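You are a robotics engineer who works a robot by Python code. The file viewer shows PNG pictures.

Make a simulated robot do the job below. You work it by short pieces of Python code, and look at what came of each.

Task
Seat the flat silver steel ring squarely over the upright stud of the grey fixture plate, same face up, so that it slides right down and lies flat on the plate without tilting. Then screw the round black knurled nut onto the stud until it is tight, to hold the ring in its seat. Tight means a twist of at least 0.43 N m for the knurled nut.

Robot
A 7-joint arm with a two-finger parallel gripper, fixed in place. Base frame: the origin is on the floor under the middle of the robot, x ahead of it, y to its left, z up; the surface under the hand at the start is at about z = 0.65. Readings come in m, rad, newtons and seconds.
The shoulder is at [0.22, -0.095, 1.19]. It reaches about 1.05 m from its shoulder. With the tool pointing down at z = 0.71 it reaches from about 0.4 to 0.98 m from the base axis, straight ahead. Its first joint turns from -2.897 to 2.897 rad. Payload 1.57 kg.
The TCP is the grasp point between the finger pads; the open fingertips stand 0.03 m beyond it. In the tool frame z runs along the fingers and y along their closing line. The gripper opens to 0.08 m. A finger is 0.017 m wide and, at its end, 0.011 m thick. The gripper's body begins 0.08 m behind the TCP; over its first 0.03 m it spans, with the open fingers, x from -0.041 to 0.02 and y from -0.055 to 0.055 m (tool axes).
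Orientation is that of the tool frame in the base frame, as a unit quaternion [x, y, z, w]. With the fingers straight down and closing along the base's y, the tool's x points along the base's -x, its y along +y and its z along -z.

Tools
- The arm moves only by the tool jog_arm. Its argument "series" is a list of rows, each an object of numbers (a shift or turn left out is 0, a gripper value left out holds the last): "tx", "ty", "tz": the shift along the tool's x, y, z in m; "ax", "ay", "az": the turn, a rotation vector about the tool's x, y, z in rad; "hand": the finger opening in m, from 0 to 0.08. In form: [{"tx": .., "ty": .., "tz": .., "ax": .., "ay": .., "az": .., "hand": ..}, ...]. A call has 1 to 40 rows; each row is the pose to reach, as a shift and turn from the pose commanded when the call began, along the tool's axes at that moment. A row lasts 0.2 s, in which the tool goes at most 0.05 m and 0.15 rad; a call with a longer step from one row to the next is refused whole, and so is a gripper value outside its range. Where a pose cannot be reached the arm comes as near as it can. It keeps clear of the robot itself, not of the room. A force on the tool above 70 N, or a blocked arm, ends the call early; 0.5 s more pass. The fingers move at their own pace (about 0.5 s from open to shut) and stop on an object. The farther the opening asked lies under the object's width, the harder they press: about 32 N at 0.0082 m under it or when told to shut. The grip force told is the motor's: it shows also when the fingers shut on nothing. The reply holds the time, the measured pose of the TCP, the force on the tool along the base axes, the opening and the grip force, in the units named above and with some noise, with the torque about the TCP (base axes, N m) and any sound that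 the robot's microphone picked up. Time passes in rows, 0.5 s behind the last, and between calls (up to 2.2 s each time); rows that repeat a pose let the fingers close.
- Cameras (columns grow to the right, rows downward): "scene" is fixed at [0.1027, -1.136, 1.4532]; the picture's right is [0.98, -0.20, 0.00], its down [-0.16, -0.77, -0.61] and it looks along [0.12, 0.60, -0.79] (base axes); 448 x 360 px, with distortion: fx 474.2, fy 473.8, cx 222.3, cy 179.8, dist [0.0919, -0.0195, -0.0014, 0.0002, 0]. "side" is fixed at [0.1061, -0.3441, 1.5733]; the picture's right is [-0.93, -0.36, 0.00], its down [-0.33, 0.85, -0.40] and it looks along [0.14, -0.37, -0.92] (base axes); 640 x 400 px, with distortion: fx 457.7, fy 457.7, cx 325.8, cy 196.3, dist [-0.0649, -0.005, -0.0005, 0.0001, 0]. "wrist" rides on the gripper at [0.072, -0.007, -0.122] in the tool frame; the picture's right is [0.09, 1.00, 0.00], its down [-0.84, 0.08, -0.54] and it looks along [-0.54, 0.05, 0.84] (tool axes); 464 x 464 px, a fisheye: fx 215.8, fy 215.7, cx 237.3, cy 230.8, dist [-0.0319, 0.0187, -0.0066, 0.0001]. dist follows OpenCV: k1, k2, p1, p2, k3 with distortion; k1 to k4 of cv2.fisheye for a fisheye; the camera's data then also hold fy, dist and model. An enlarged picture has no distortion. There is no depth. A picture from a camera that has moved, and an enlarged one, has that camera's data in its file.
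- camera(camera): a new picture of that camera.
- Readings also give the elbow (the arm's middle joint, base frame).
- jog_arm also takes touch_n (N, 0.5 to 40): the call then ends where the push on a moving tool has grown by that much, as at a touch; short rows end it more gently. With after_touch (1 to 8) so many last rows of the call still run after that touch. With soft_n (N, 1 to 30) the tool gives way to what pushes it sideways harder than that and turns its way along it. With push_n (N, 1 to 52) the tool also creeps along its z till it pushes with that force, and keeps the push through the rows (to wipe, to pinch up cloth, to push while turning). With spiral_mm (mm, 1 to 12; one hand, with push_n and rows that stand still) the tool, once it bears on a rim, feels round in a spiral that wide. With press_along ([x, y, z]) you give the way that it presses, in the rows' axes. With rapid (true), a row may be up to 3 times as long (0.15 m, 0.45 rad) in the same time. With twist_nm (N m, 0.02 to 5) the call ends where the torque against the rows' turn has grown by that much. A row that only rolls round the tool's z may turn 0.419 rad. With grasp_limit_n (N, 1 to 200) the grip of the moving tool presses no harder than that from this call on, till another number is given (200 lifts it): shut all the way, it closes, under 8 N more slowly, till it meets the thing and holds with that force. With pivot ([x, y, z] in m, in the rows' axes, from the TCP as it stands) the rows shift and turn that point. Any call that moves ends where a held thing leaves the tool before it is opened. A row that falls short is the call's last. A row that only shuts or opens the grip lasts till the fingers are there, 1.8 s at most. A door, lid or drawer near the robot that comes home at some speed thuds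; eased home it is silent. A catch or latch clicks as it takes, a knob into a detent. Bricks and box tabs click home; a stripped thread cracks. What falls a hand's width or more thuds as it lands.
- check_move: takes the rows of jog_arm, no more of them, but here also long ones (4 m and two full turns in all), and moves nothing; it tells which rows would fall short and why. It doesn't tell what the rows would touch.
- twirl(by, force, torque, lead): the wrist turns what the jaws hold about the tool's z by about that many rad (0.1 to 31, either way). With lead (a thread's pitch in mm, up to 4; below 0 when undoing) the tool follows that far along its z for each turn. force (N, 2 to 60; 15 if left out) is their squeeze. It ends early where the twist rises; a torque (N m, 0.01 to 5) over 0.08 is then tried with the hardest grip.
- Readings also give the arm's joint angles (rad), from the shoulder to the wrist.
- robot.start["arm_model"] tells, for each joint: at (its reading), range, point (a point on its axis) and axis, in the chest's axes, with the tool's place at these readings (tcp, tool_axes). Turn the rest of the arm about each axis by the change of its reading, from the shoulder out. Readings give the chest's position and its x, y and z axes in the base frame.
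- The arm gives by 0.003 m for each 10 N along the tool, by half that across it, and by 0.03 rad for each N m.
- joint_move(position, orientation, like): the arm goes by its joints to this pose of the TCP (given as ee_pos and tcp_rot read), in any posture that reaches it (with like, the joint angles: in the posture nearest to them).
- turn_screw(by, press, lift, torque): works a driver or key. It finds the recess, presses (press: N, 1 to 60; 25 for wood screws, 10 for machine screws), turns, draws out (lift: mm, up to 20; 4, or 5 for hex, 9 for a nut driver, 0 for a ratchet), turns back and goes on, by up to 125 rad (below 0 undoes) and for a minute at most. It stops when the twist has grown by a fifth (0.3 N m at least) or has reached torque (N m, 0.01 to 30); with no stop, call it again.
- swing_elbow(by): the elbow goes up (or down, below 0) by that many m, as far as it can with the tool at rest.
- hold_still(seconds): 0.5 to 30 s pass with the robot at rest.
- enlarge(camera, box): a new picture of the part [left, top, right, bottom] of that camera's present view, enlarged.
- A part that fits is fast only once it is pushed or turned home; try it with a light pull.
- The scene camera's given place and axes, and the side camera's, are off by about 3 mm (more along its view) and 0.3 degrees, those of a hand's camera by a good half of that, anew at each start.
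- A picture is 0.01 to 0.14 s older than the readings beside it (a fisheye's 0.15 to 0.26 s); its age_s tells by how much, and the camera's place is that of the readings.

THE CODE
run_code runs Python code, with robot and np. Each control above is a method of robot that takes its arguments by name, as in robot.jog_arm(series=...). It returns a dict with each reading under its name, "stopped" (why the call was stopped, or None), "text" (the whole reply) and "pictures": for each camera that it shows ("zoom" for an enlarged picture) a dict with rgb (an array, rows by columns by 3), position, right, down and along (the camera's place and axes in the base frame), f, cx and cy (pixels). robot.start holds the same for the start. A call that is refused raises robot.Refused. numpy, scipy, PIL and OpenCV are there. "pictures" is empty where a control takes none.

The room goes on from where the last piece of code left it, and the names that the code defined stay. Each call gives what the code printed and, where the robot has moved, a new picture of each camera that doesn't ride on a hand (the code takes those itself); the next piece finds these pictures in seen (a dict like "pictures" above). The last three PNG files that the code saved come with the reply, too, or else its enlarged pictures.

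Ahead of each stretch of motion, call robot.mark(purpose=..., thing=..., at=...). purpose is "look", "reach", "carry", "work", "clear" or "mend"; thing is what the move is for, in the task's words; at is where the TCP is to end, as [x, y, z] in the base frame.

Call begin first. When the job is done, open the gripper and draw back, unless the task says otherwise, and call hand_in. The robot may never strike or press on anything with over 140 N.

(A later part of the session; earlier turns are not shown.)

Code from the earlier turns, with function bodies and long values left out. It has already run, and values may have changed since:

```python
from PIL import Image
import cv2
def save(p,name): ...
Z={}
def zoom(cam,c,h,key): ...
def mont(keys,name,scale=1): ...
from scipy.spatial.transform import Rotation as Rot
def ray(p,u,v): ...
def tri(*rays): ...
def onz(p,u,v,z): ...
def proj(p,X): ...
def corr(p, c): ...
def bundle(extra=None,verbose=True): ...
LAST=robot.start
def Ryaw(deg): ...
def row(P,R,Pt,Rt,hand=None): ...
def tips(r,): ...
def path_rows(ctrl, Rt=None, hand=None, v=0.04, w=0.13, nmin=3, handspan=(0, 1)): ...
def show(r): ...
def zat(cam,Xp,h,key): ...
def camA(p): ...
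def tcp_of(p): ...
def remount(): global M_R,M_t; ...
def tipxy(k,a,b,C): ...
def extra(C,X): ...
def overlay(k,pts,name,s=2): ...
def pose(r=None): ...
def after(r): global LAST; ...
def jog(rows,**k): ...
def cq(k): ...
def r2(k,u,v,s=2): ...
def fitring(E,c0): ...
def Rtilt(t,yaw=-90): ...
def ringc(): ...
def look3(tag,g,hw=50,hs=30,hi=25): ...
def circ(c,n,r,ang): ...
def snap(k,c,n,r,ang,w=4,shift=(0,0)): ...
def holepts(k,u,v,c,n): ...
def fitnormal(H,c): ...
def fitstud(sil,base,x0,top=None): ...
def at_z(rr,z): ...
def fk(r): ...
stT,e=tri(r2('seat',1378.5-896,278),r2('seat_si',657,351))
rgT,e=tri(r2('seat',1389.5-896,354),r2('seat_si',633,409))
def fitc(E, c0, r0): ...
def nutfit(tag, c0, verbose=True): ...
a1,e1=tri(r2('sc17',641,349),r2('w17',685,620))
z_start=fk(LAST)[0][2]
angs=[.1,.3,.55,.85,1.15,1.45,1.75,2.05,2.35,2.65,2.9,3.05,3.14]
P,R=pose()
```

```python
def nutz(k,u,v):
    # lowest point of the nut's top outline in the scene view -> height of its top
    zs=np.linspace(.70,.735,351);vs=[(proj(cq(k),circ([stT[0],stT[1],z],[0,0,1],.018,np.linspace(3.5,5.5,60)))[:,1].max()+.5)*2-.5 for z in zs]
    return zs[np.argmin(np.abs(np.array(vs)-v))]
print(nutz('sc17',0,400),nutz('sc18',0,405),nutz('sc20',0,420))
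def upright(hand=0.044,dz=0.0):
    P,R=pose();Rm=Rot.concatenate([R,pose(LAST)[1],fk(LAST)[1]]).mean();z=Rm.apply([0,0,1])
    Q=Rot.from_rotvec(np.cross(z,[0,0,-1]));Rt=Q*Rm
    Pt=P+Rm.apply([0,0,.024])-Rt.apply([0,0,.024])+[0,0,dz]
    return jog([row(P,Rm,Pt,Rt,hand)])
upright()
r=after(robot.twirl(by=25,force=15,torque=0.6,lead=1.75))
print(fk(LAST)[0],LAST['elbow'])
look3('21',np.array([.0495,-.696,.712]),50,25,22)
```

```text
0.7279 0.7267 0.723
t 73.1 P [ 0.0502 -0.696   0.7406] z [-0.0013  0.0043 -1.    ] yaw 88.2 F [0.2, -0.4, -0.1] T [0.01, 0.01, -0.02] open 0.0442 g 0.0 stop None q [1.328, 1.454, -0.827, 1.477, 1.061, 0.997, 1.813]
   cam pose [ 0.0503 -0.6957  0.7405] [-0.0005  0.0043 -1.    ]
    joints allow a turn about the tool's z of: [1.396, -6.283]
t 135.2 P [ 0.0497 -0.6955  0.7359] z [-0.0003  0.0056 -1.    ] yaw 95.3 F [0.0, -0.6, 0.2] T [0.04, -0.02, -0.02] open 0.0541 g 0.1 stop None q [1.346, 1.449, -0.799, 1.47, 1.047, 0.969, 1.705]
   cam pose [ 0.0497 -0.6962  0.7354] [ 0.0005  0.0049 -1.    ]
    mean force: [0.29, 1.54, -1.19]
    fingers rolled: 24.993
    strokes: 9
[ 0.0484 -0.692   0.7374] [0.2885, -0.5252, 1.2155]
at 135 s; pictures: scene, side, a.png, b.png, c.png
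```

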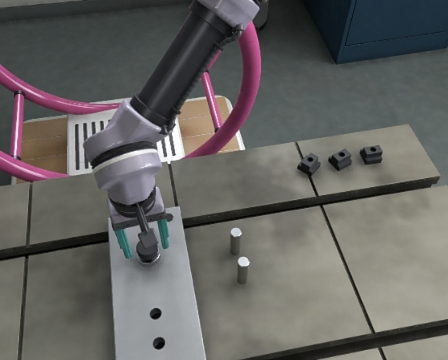

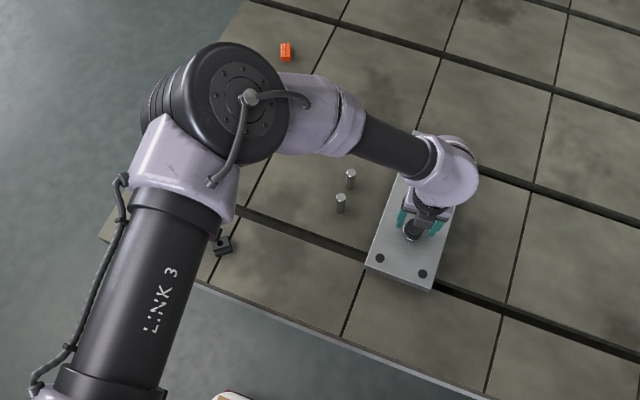

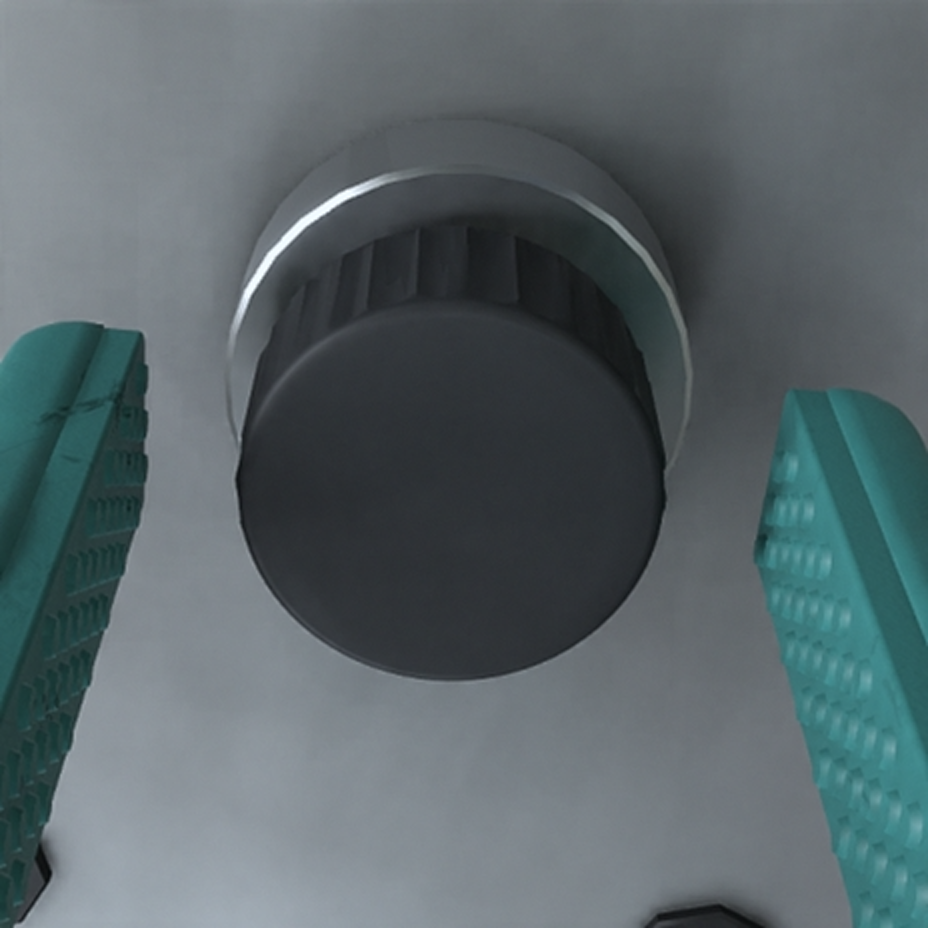

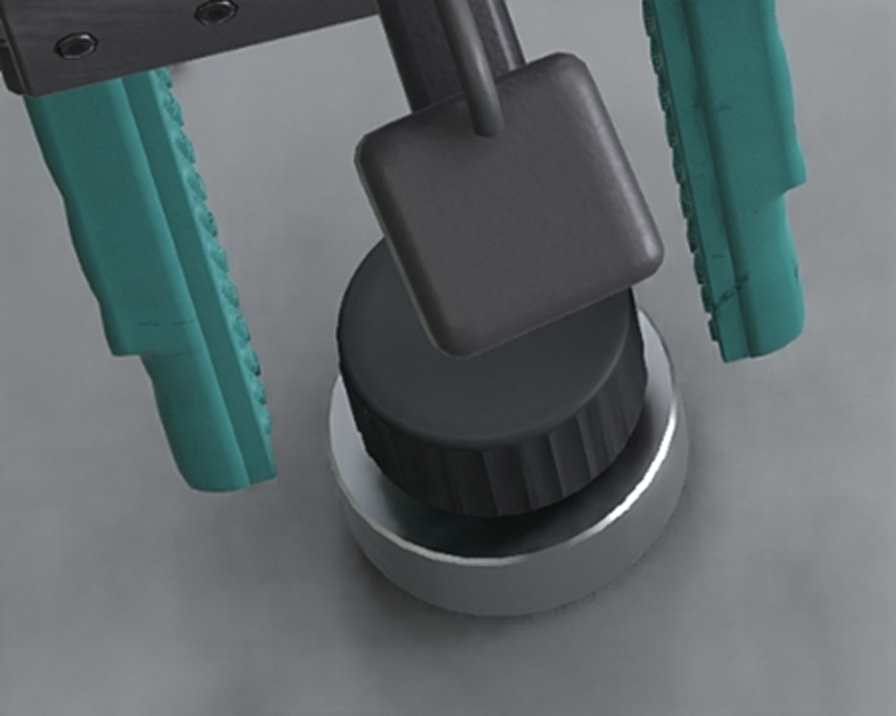

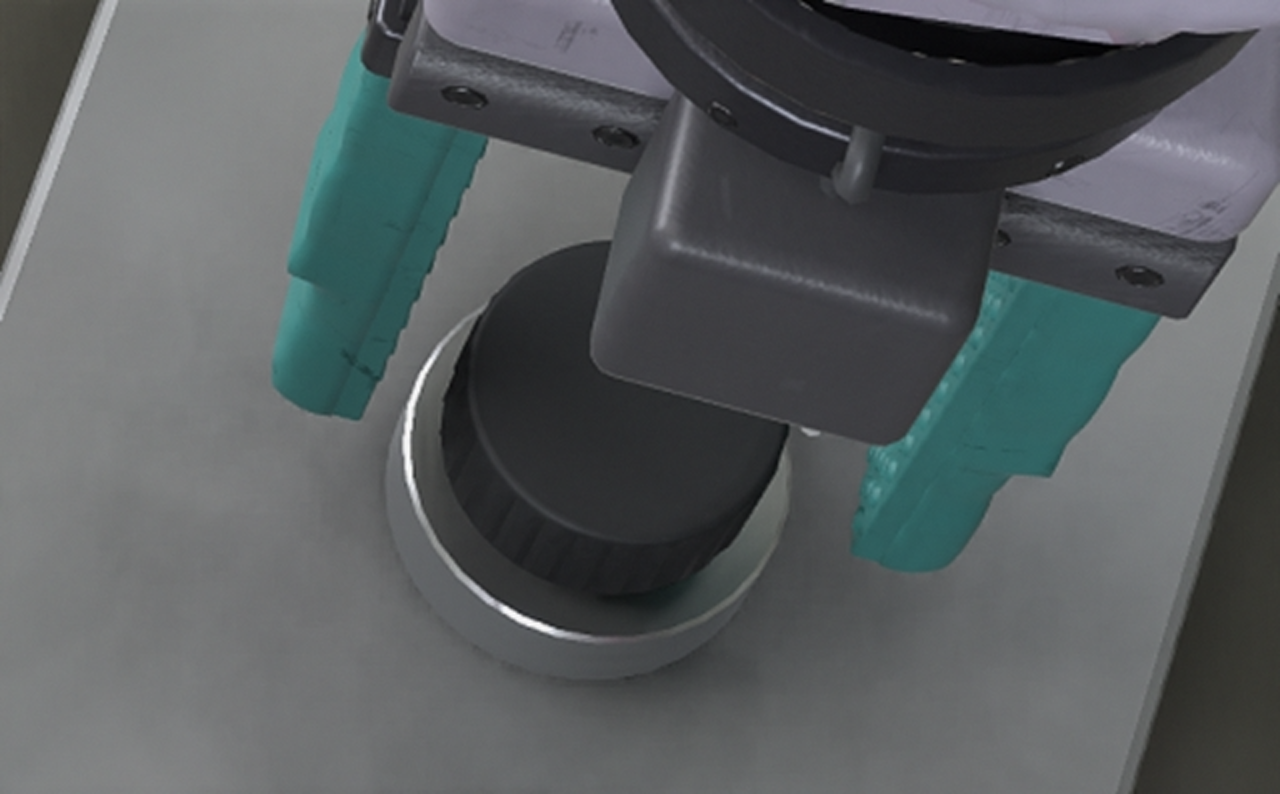

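```python
print(nutz('sc21',0,448))
jog([dict(tz=.0015,hand=0.044)])
r=after(robot.twirl(by=28,force=15,torque=0.6,lead=1.75))
print(fk(LAST)[0],LAST['elbow'])
look3('22',np.array([.0495,-.696,.712]),50,25,22)
```

```text
0.716
t 135.9 P [ 0.0504 -0.6955  0.734 ] z [-0.0003  0.0056 -1.    ] yaw 95.3 F [-0.7, -0.5, 0.4] T [-0.02, -0.04, -0.01] open 0.0445 g 0.0 stop None q [1.344, 1.45, -0.798, 1.468, 1.049, 0.967, 1.707]
   cam pose [ 0.0525 -0.6957  0.734 ] [-0.0001  0.0064 -1.    ]
    joints allow a turn about the tool's z of: [1.396, -6.283]
t 186.5 P [ 0.0524 -0.6949  0.7281] z [ 0.0041  0.0091 -0.9999] yaw -154.3 F [0.3, 1.0, 0.1] T [0.01, -0.03, 0.0] open 0.054 g 0.0 stop it turns too hard, or the strokes slip, at about 0.55 N m q [1.576, 1.306, -0.412, 1.456, 0.642, 0.658, 0.106]
   cam pose [ 0.0514 -0.6952  0.7289] [ 0.003   0.0122 -0.9999]
    mean force: [-1.44, -0.31, 0.37]
    fingers rolled: 14.556
    strokes: 8
    stopped: it turns too hard, or the strokes slip, at about 0.55 N m
[ 0.0502 -0.6924  0.7311] [0.2014, -0.5236, 1.2696]
at 187 s; pictures: scene, side, a.png, b.png, c.png
```

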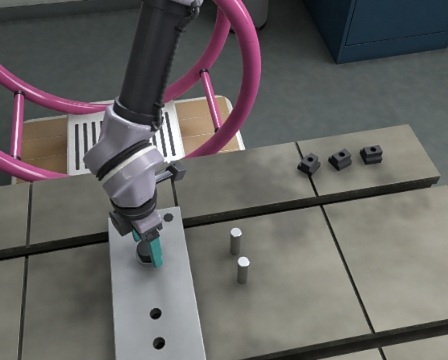

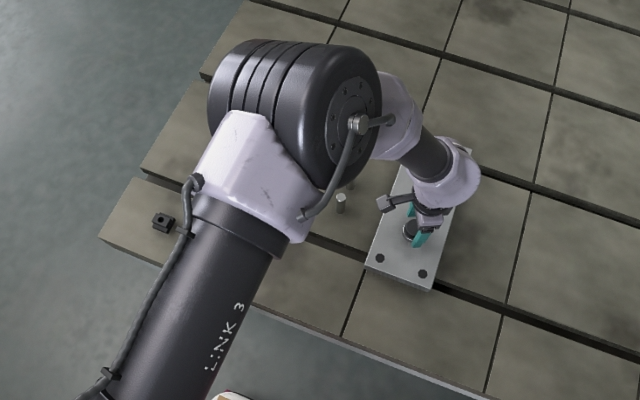

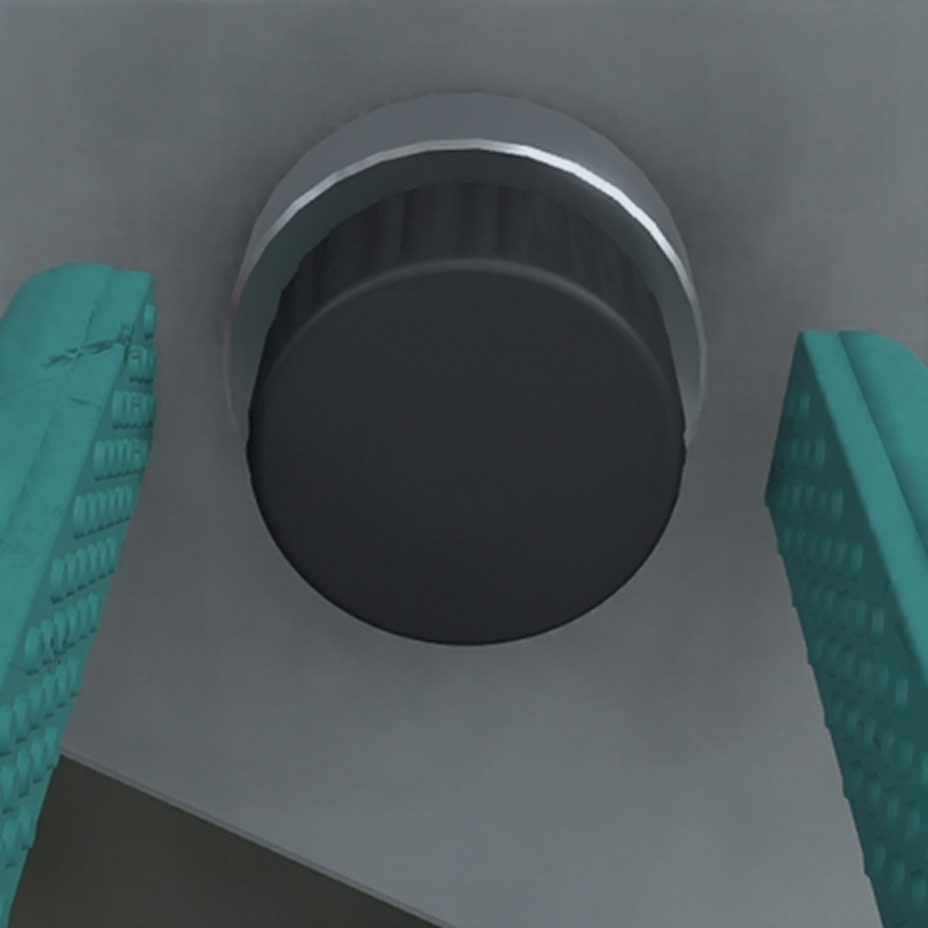

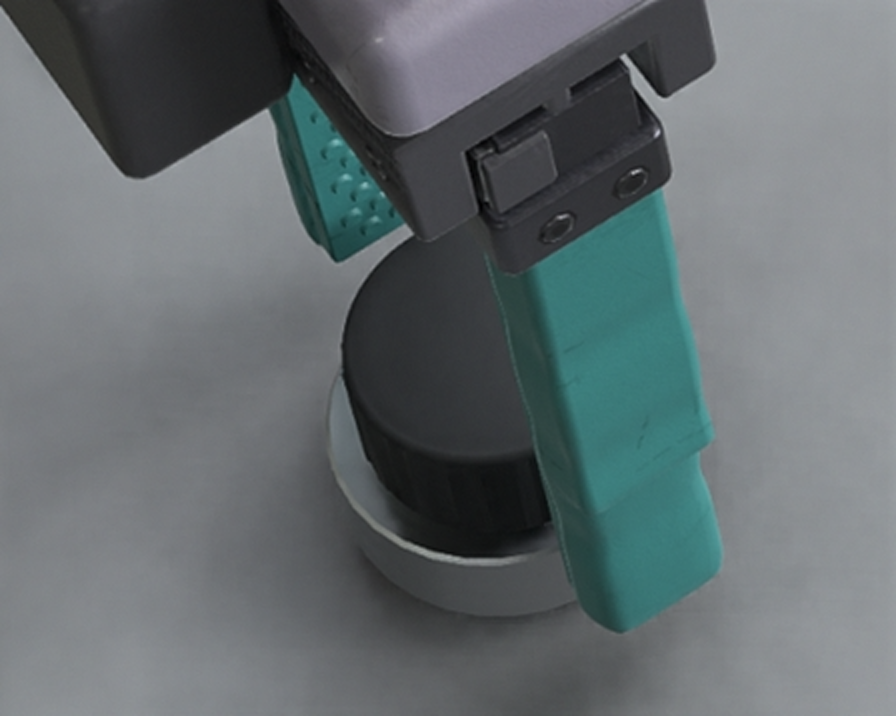

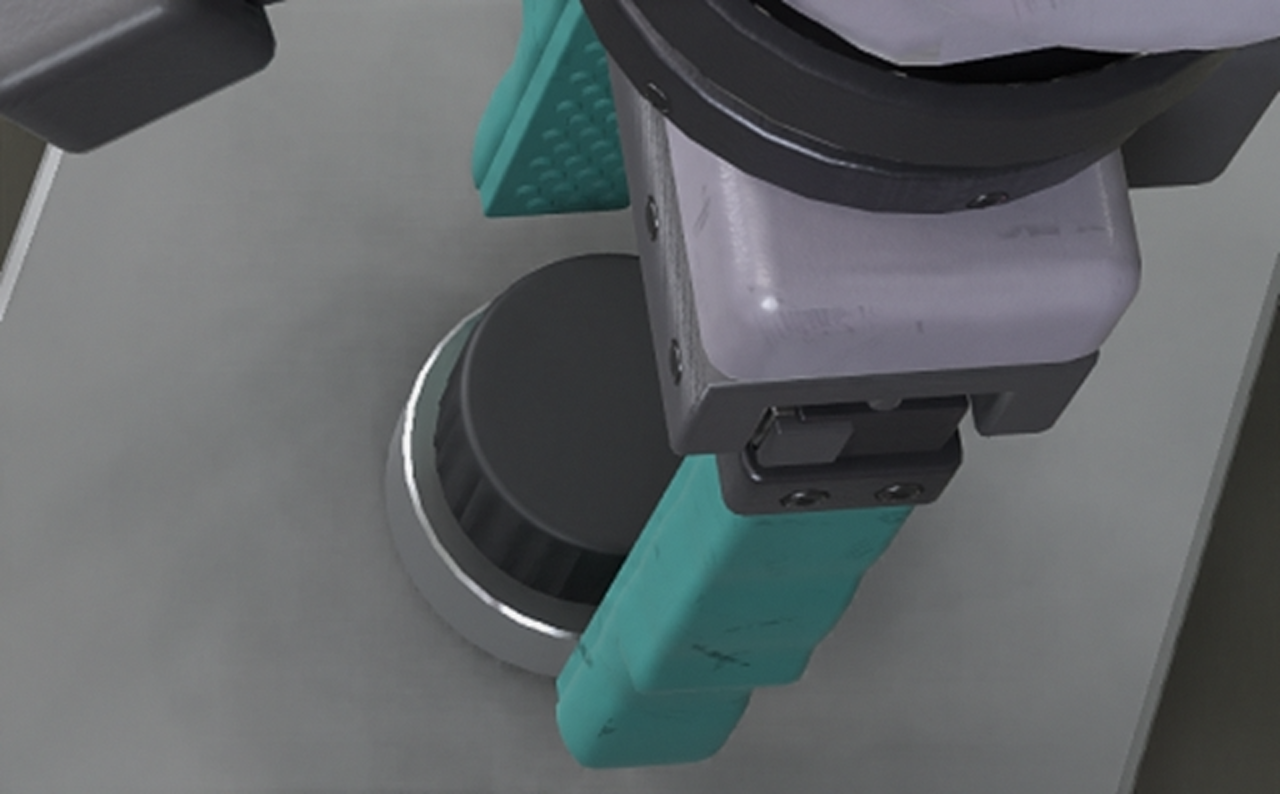

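```python
def bright(k,g=.5,s=2):
    im=np.asarray(Z[k]['rgb']).astype(float)/255;im=np.clip(im/0.45,0,1)**g*255
    return cv2.resize(im.astype(np.uint8),None,fx=s,fy=s,interpolation=cv2.INTER_CUBIC)
P,R=pose();xd=R.apply([1,0,0])
zat('wrist',np.array([.0505,-.696,.696])+.016*xd,30,'gw');zat('scene',np.array([.045,-.708,.698]),14,'gs');zat('side',np.array([.056,-.69,.698]),14,'gi')
for k,n in (('gw','a.png'),('gs','b.png'),('gi','c.png')): Image.fromarray(bright(k)).save(n)
b=fitc([('si22',[(610,253),(505,291),(590,552),(490,490)]),('sc22',[(343,350),(480,463),(380,262),(390,435)])],rgT+[0,0,.02],.018)
print(nutz('sc22',0,464))
```

```text
y,z,r,xs [-0.6956  0.7117  0.018   0.0496  0.0491] [ 0.09 -0.13 -0.09  0.14  0.13  0.06 -0.05 -0.14]
0.712
at 187 s; pictures: a.png, b.png, c.png
```

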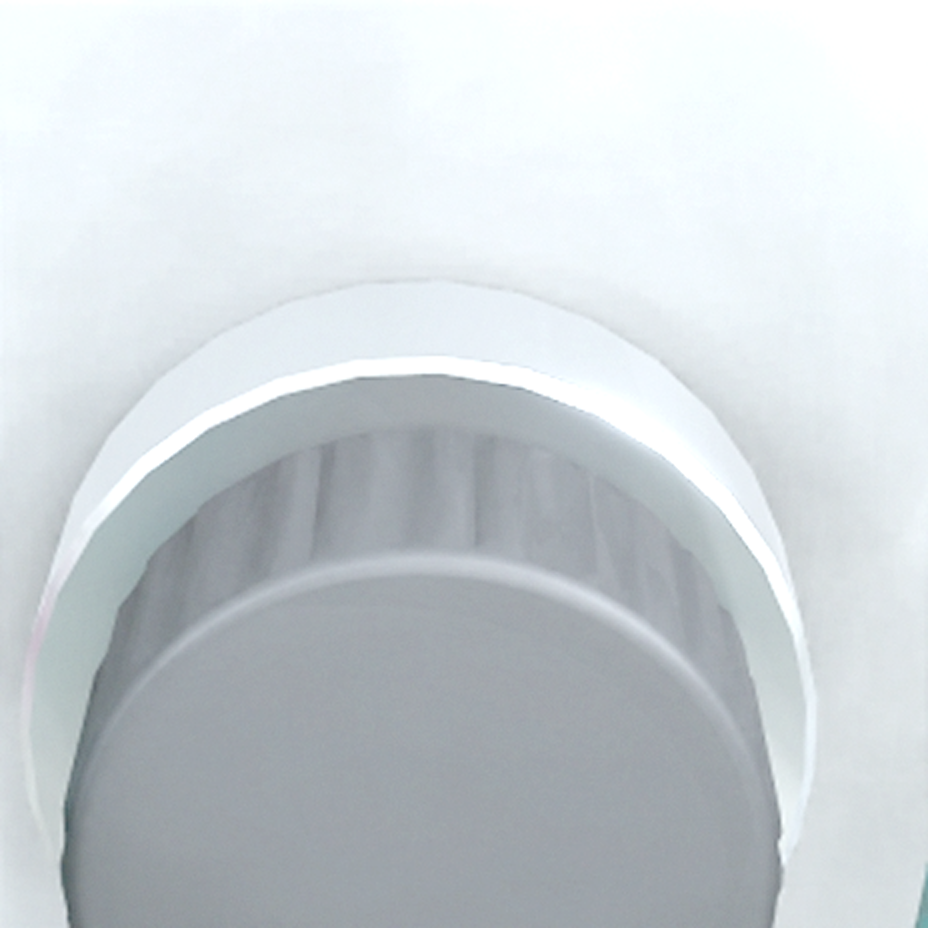

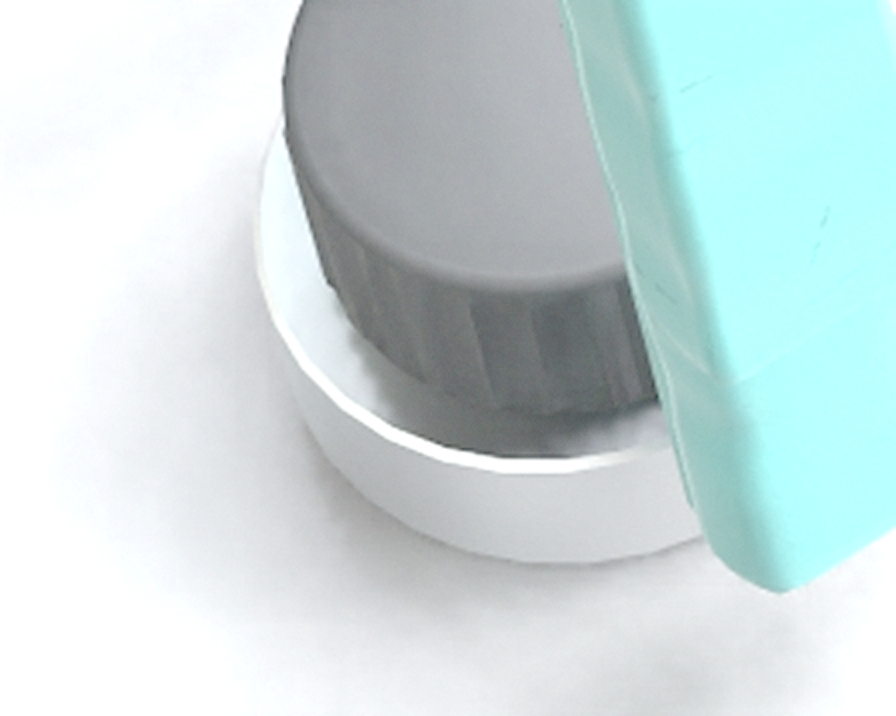

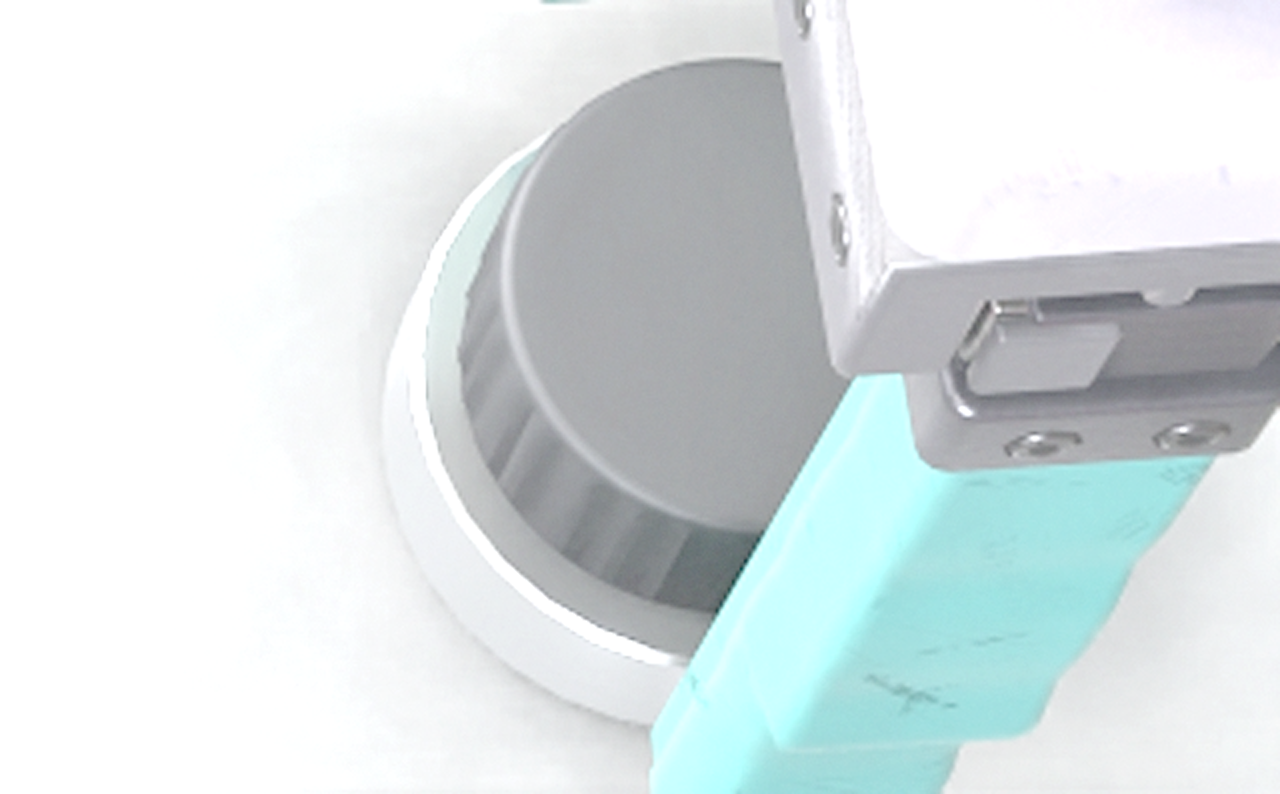

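```python
robot.mark(purpose='work',thing='round black knurled nut',at=[.051,-.695,.728])
r=jog([dict(tz=.0008,hand=0.04),dict(tz=.0008,hand=0.0)])
t0=r['torque'][2]
r=jog([dict(az=a_,hand=0.0) for a_ in (.008,.016,.024,.032,.04)])
print('twist',r['torque'][2],t0)
look3('23',np.array([.0495,-.696,.712]),50,25,22)
```

```text
t 188.1 P [ 0.0506 -0.6949  0.7281] z [ 0.0036  0.0111 -0.9999] yaw -154.3 F [1.2, -0.5, 0.1] T [-0.05, -0.03, -0.02] open 0.0348 g 32.4 stop None q [1.576, 1.307, -0.414, 1.454, 0.639, 0.66, 0.106]
   cam pose [ 0.0512 -0.6963  0.7287] [ 0.0061  0.0135 -0.9999]
    joints allow a turn about the tool's z of: [3.316, -4.189]
t 189.3 P [ 0.0502 -0.695   0.7281] z [ 0.0096  0.0123 -0.9999] yaw -155.4 F [1.6, 2.4, 0.9] T [-0.01, -0.09, 0.55] open 0.0352 g 31.7 stop None q [1.578, 1.309, -0.415, 1.449, 0.642, 0.67, 0.115]
   cam pose [ 0.0508 -0.6954  0.7289] [ 0.0097  0.0149 -0.9998]
    joints allow a turn about the tool's z of: [3.316, -4.363]
twist 0.55 -0.02
at 189 s; pictures: scene, side, a.png, b.png, c.png
```

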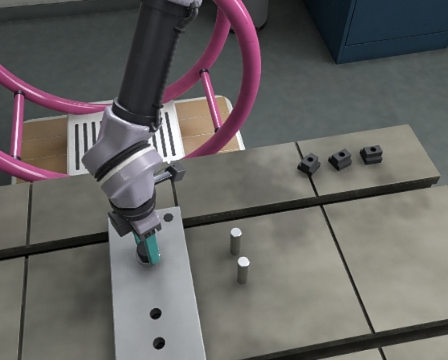

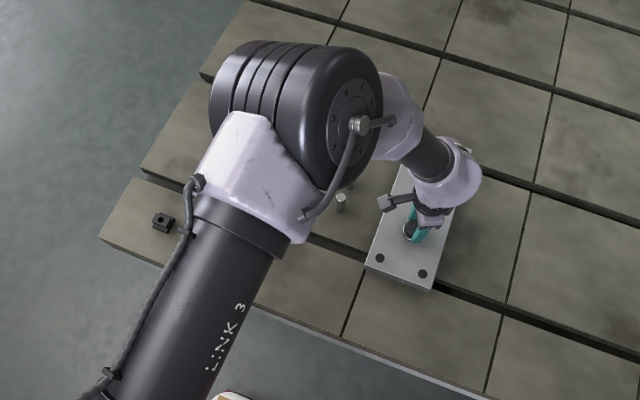

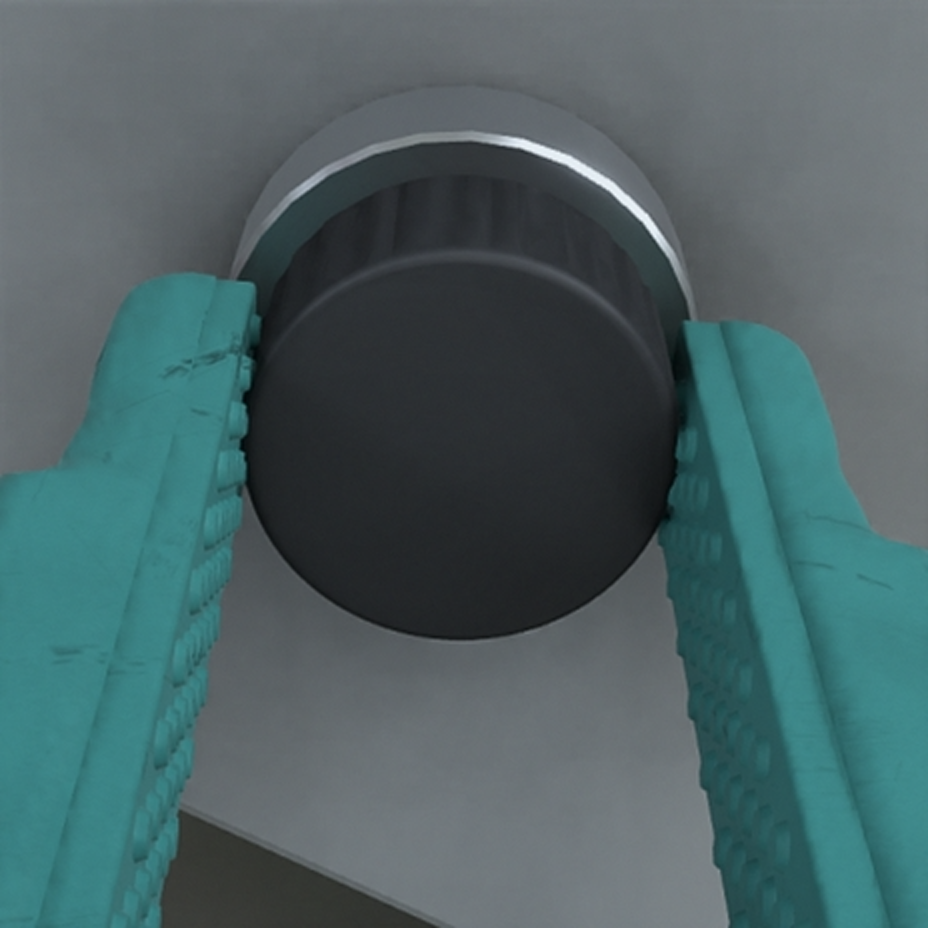

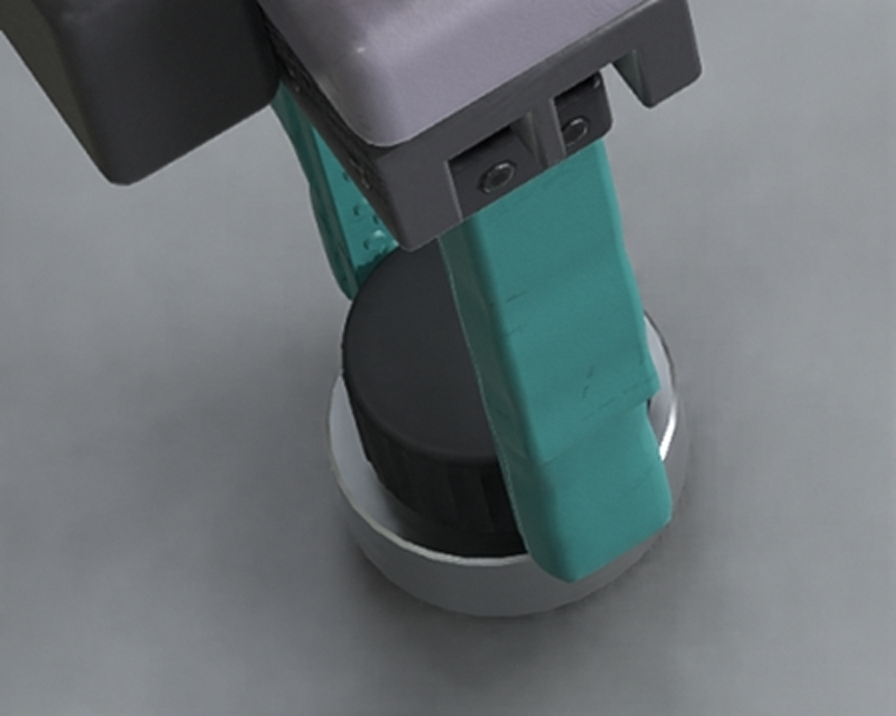

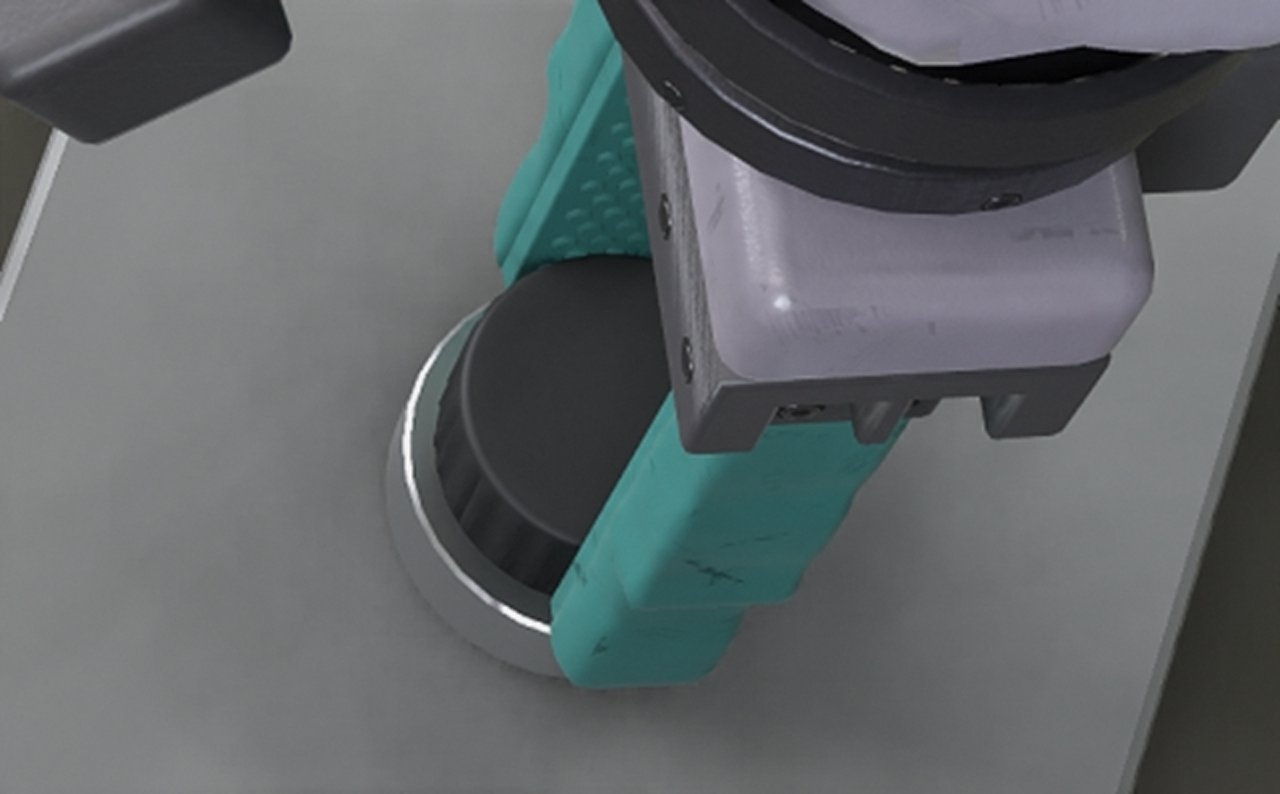

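```python
P,R=pose()
robot.mark(purpose='clear',thing='round black knurled nut',at=list(P+[0,.02,.12]))
r=jog([dict(az=-.015,hand=0.06)])
r=jog(path_rows([P+[0,0,.06],P+[0,.02,.12]],None,hand=0.06,nmin=6))
look3('24',np.array([.0495,-.696,.70]),35,22,22)
```

```text
t 190.7 P [ 0.0504 -0.6952  0.7278] z [ 0.0037  0.011  -0.9999] yaw -155.5 F [-0.4, -0.8, 0.4] T [0.0, -0.02, 0.01] open 0.0598 g 0.1 stop None q [1.576, 1.309, -0.414, 1.456, 0.648, 0.66, 0.117]
   cam pose [ 0.0508 -0.6936  0.7271] [ 0.0044  0.0123 -0.9999]
    joints allow a turn about the tool's z of: [3.316, -4.363]
t 192.4 P [ 0.0499 -0.6789  0.8496] z [ 0.0061  0.0095 -0.9999] yaw -155.5 F [-0.2, -0.2, 0.1] T [0.01, 0.02, 0.0] open 0.0598 g 0.1 stop None q [1.524, 1.063, -0.483, 1.644, 0.56, 0.745, 0.098]
   cam pose [ 0.0508 -0.6784  0.8506] [ 0.0045  0.0125 -0.9999]
    joints allow a turn about the tool's z of: [3.491, -4.189]
at 192 s; pictures: scene, side, a.png, b.png, c.png
```

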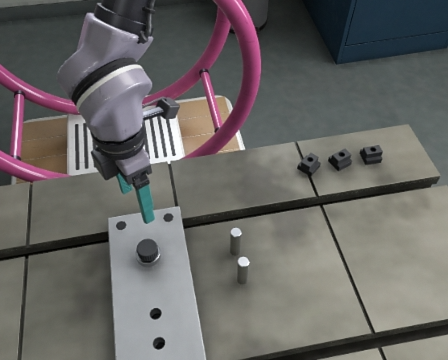

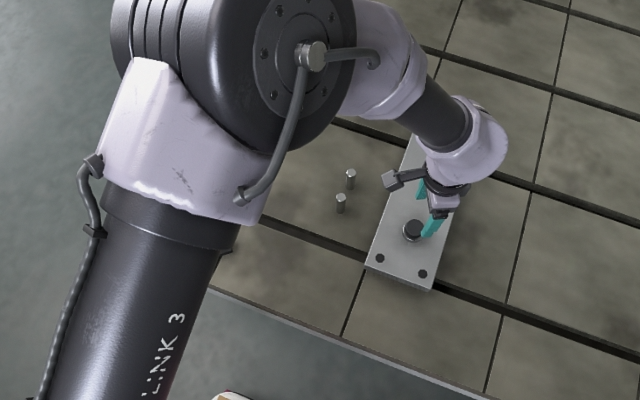

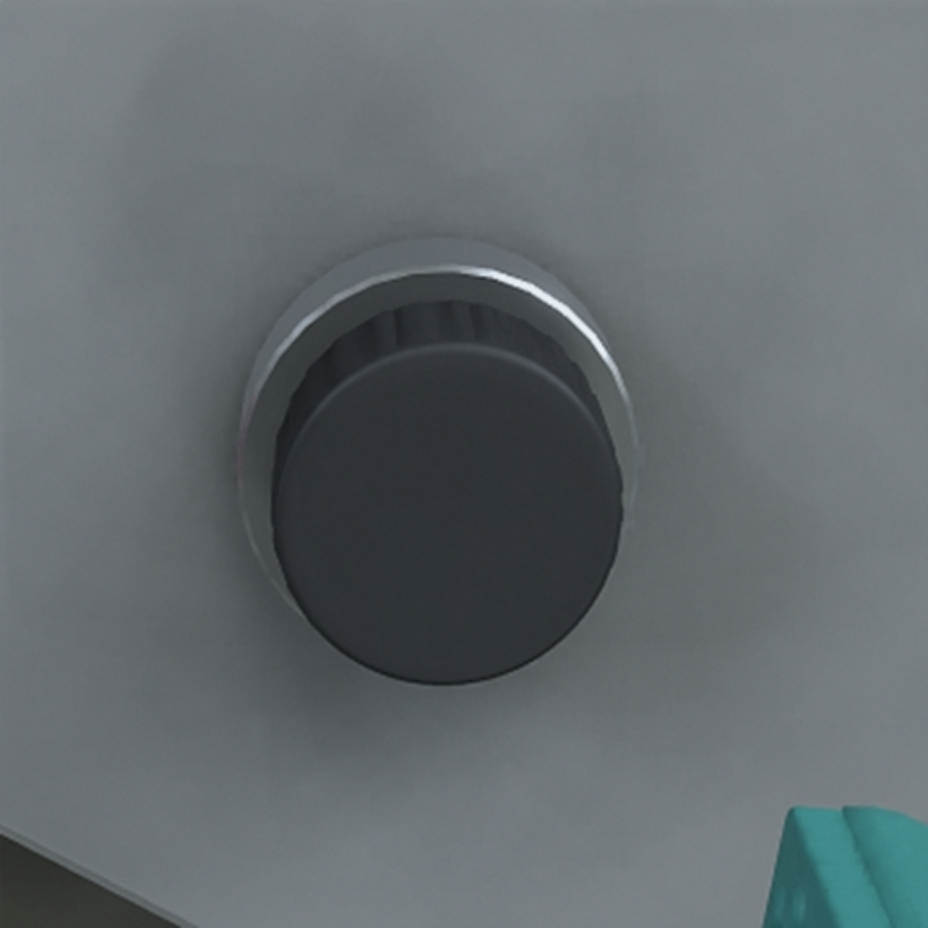

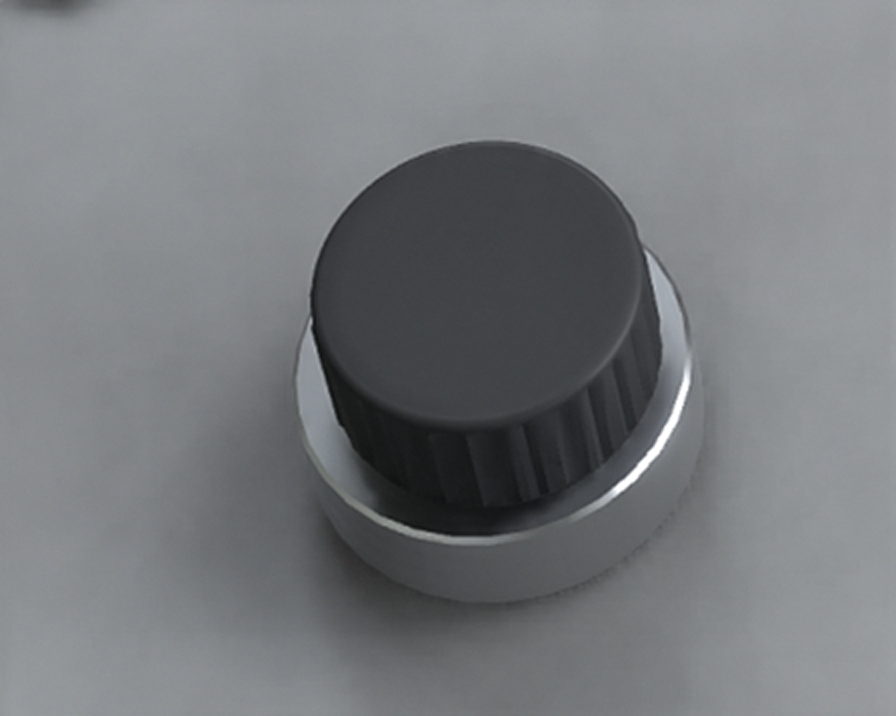

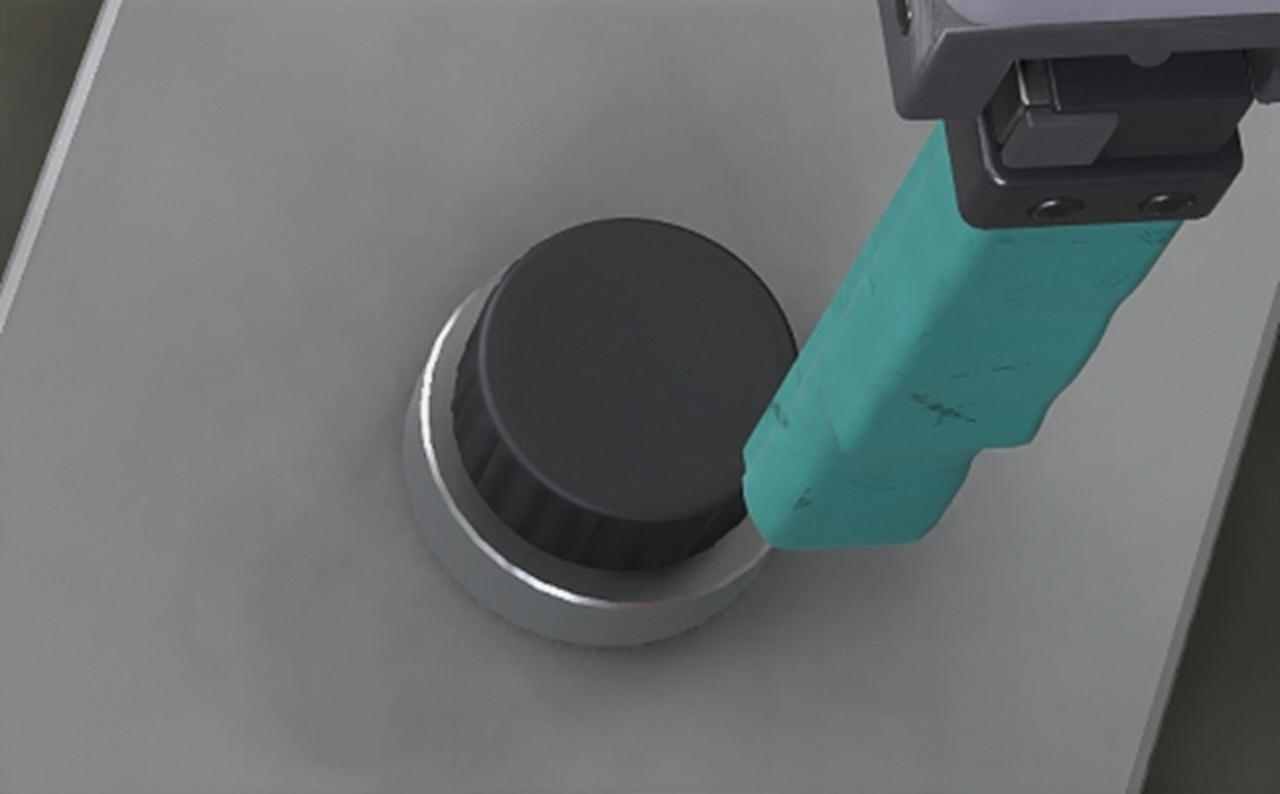

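Request:
hand_in()

```text
Handed in.
```

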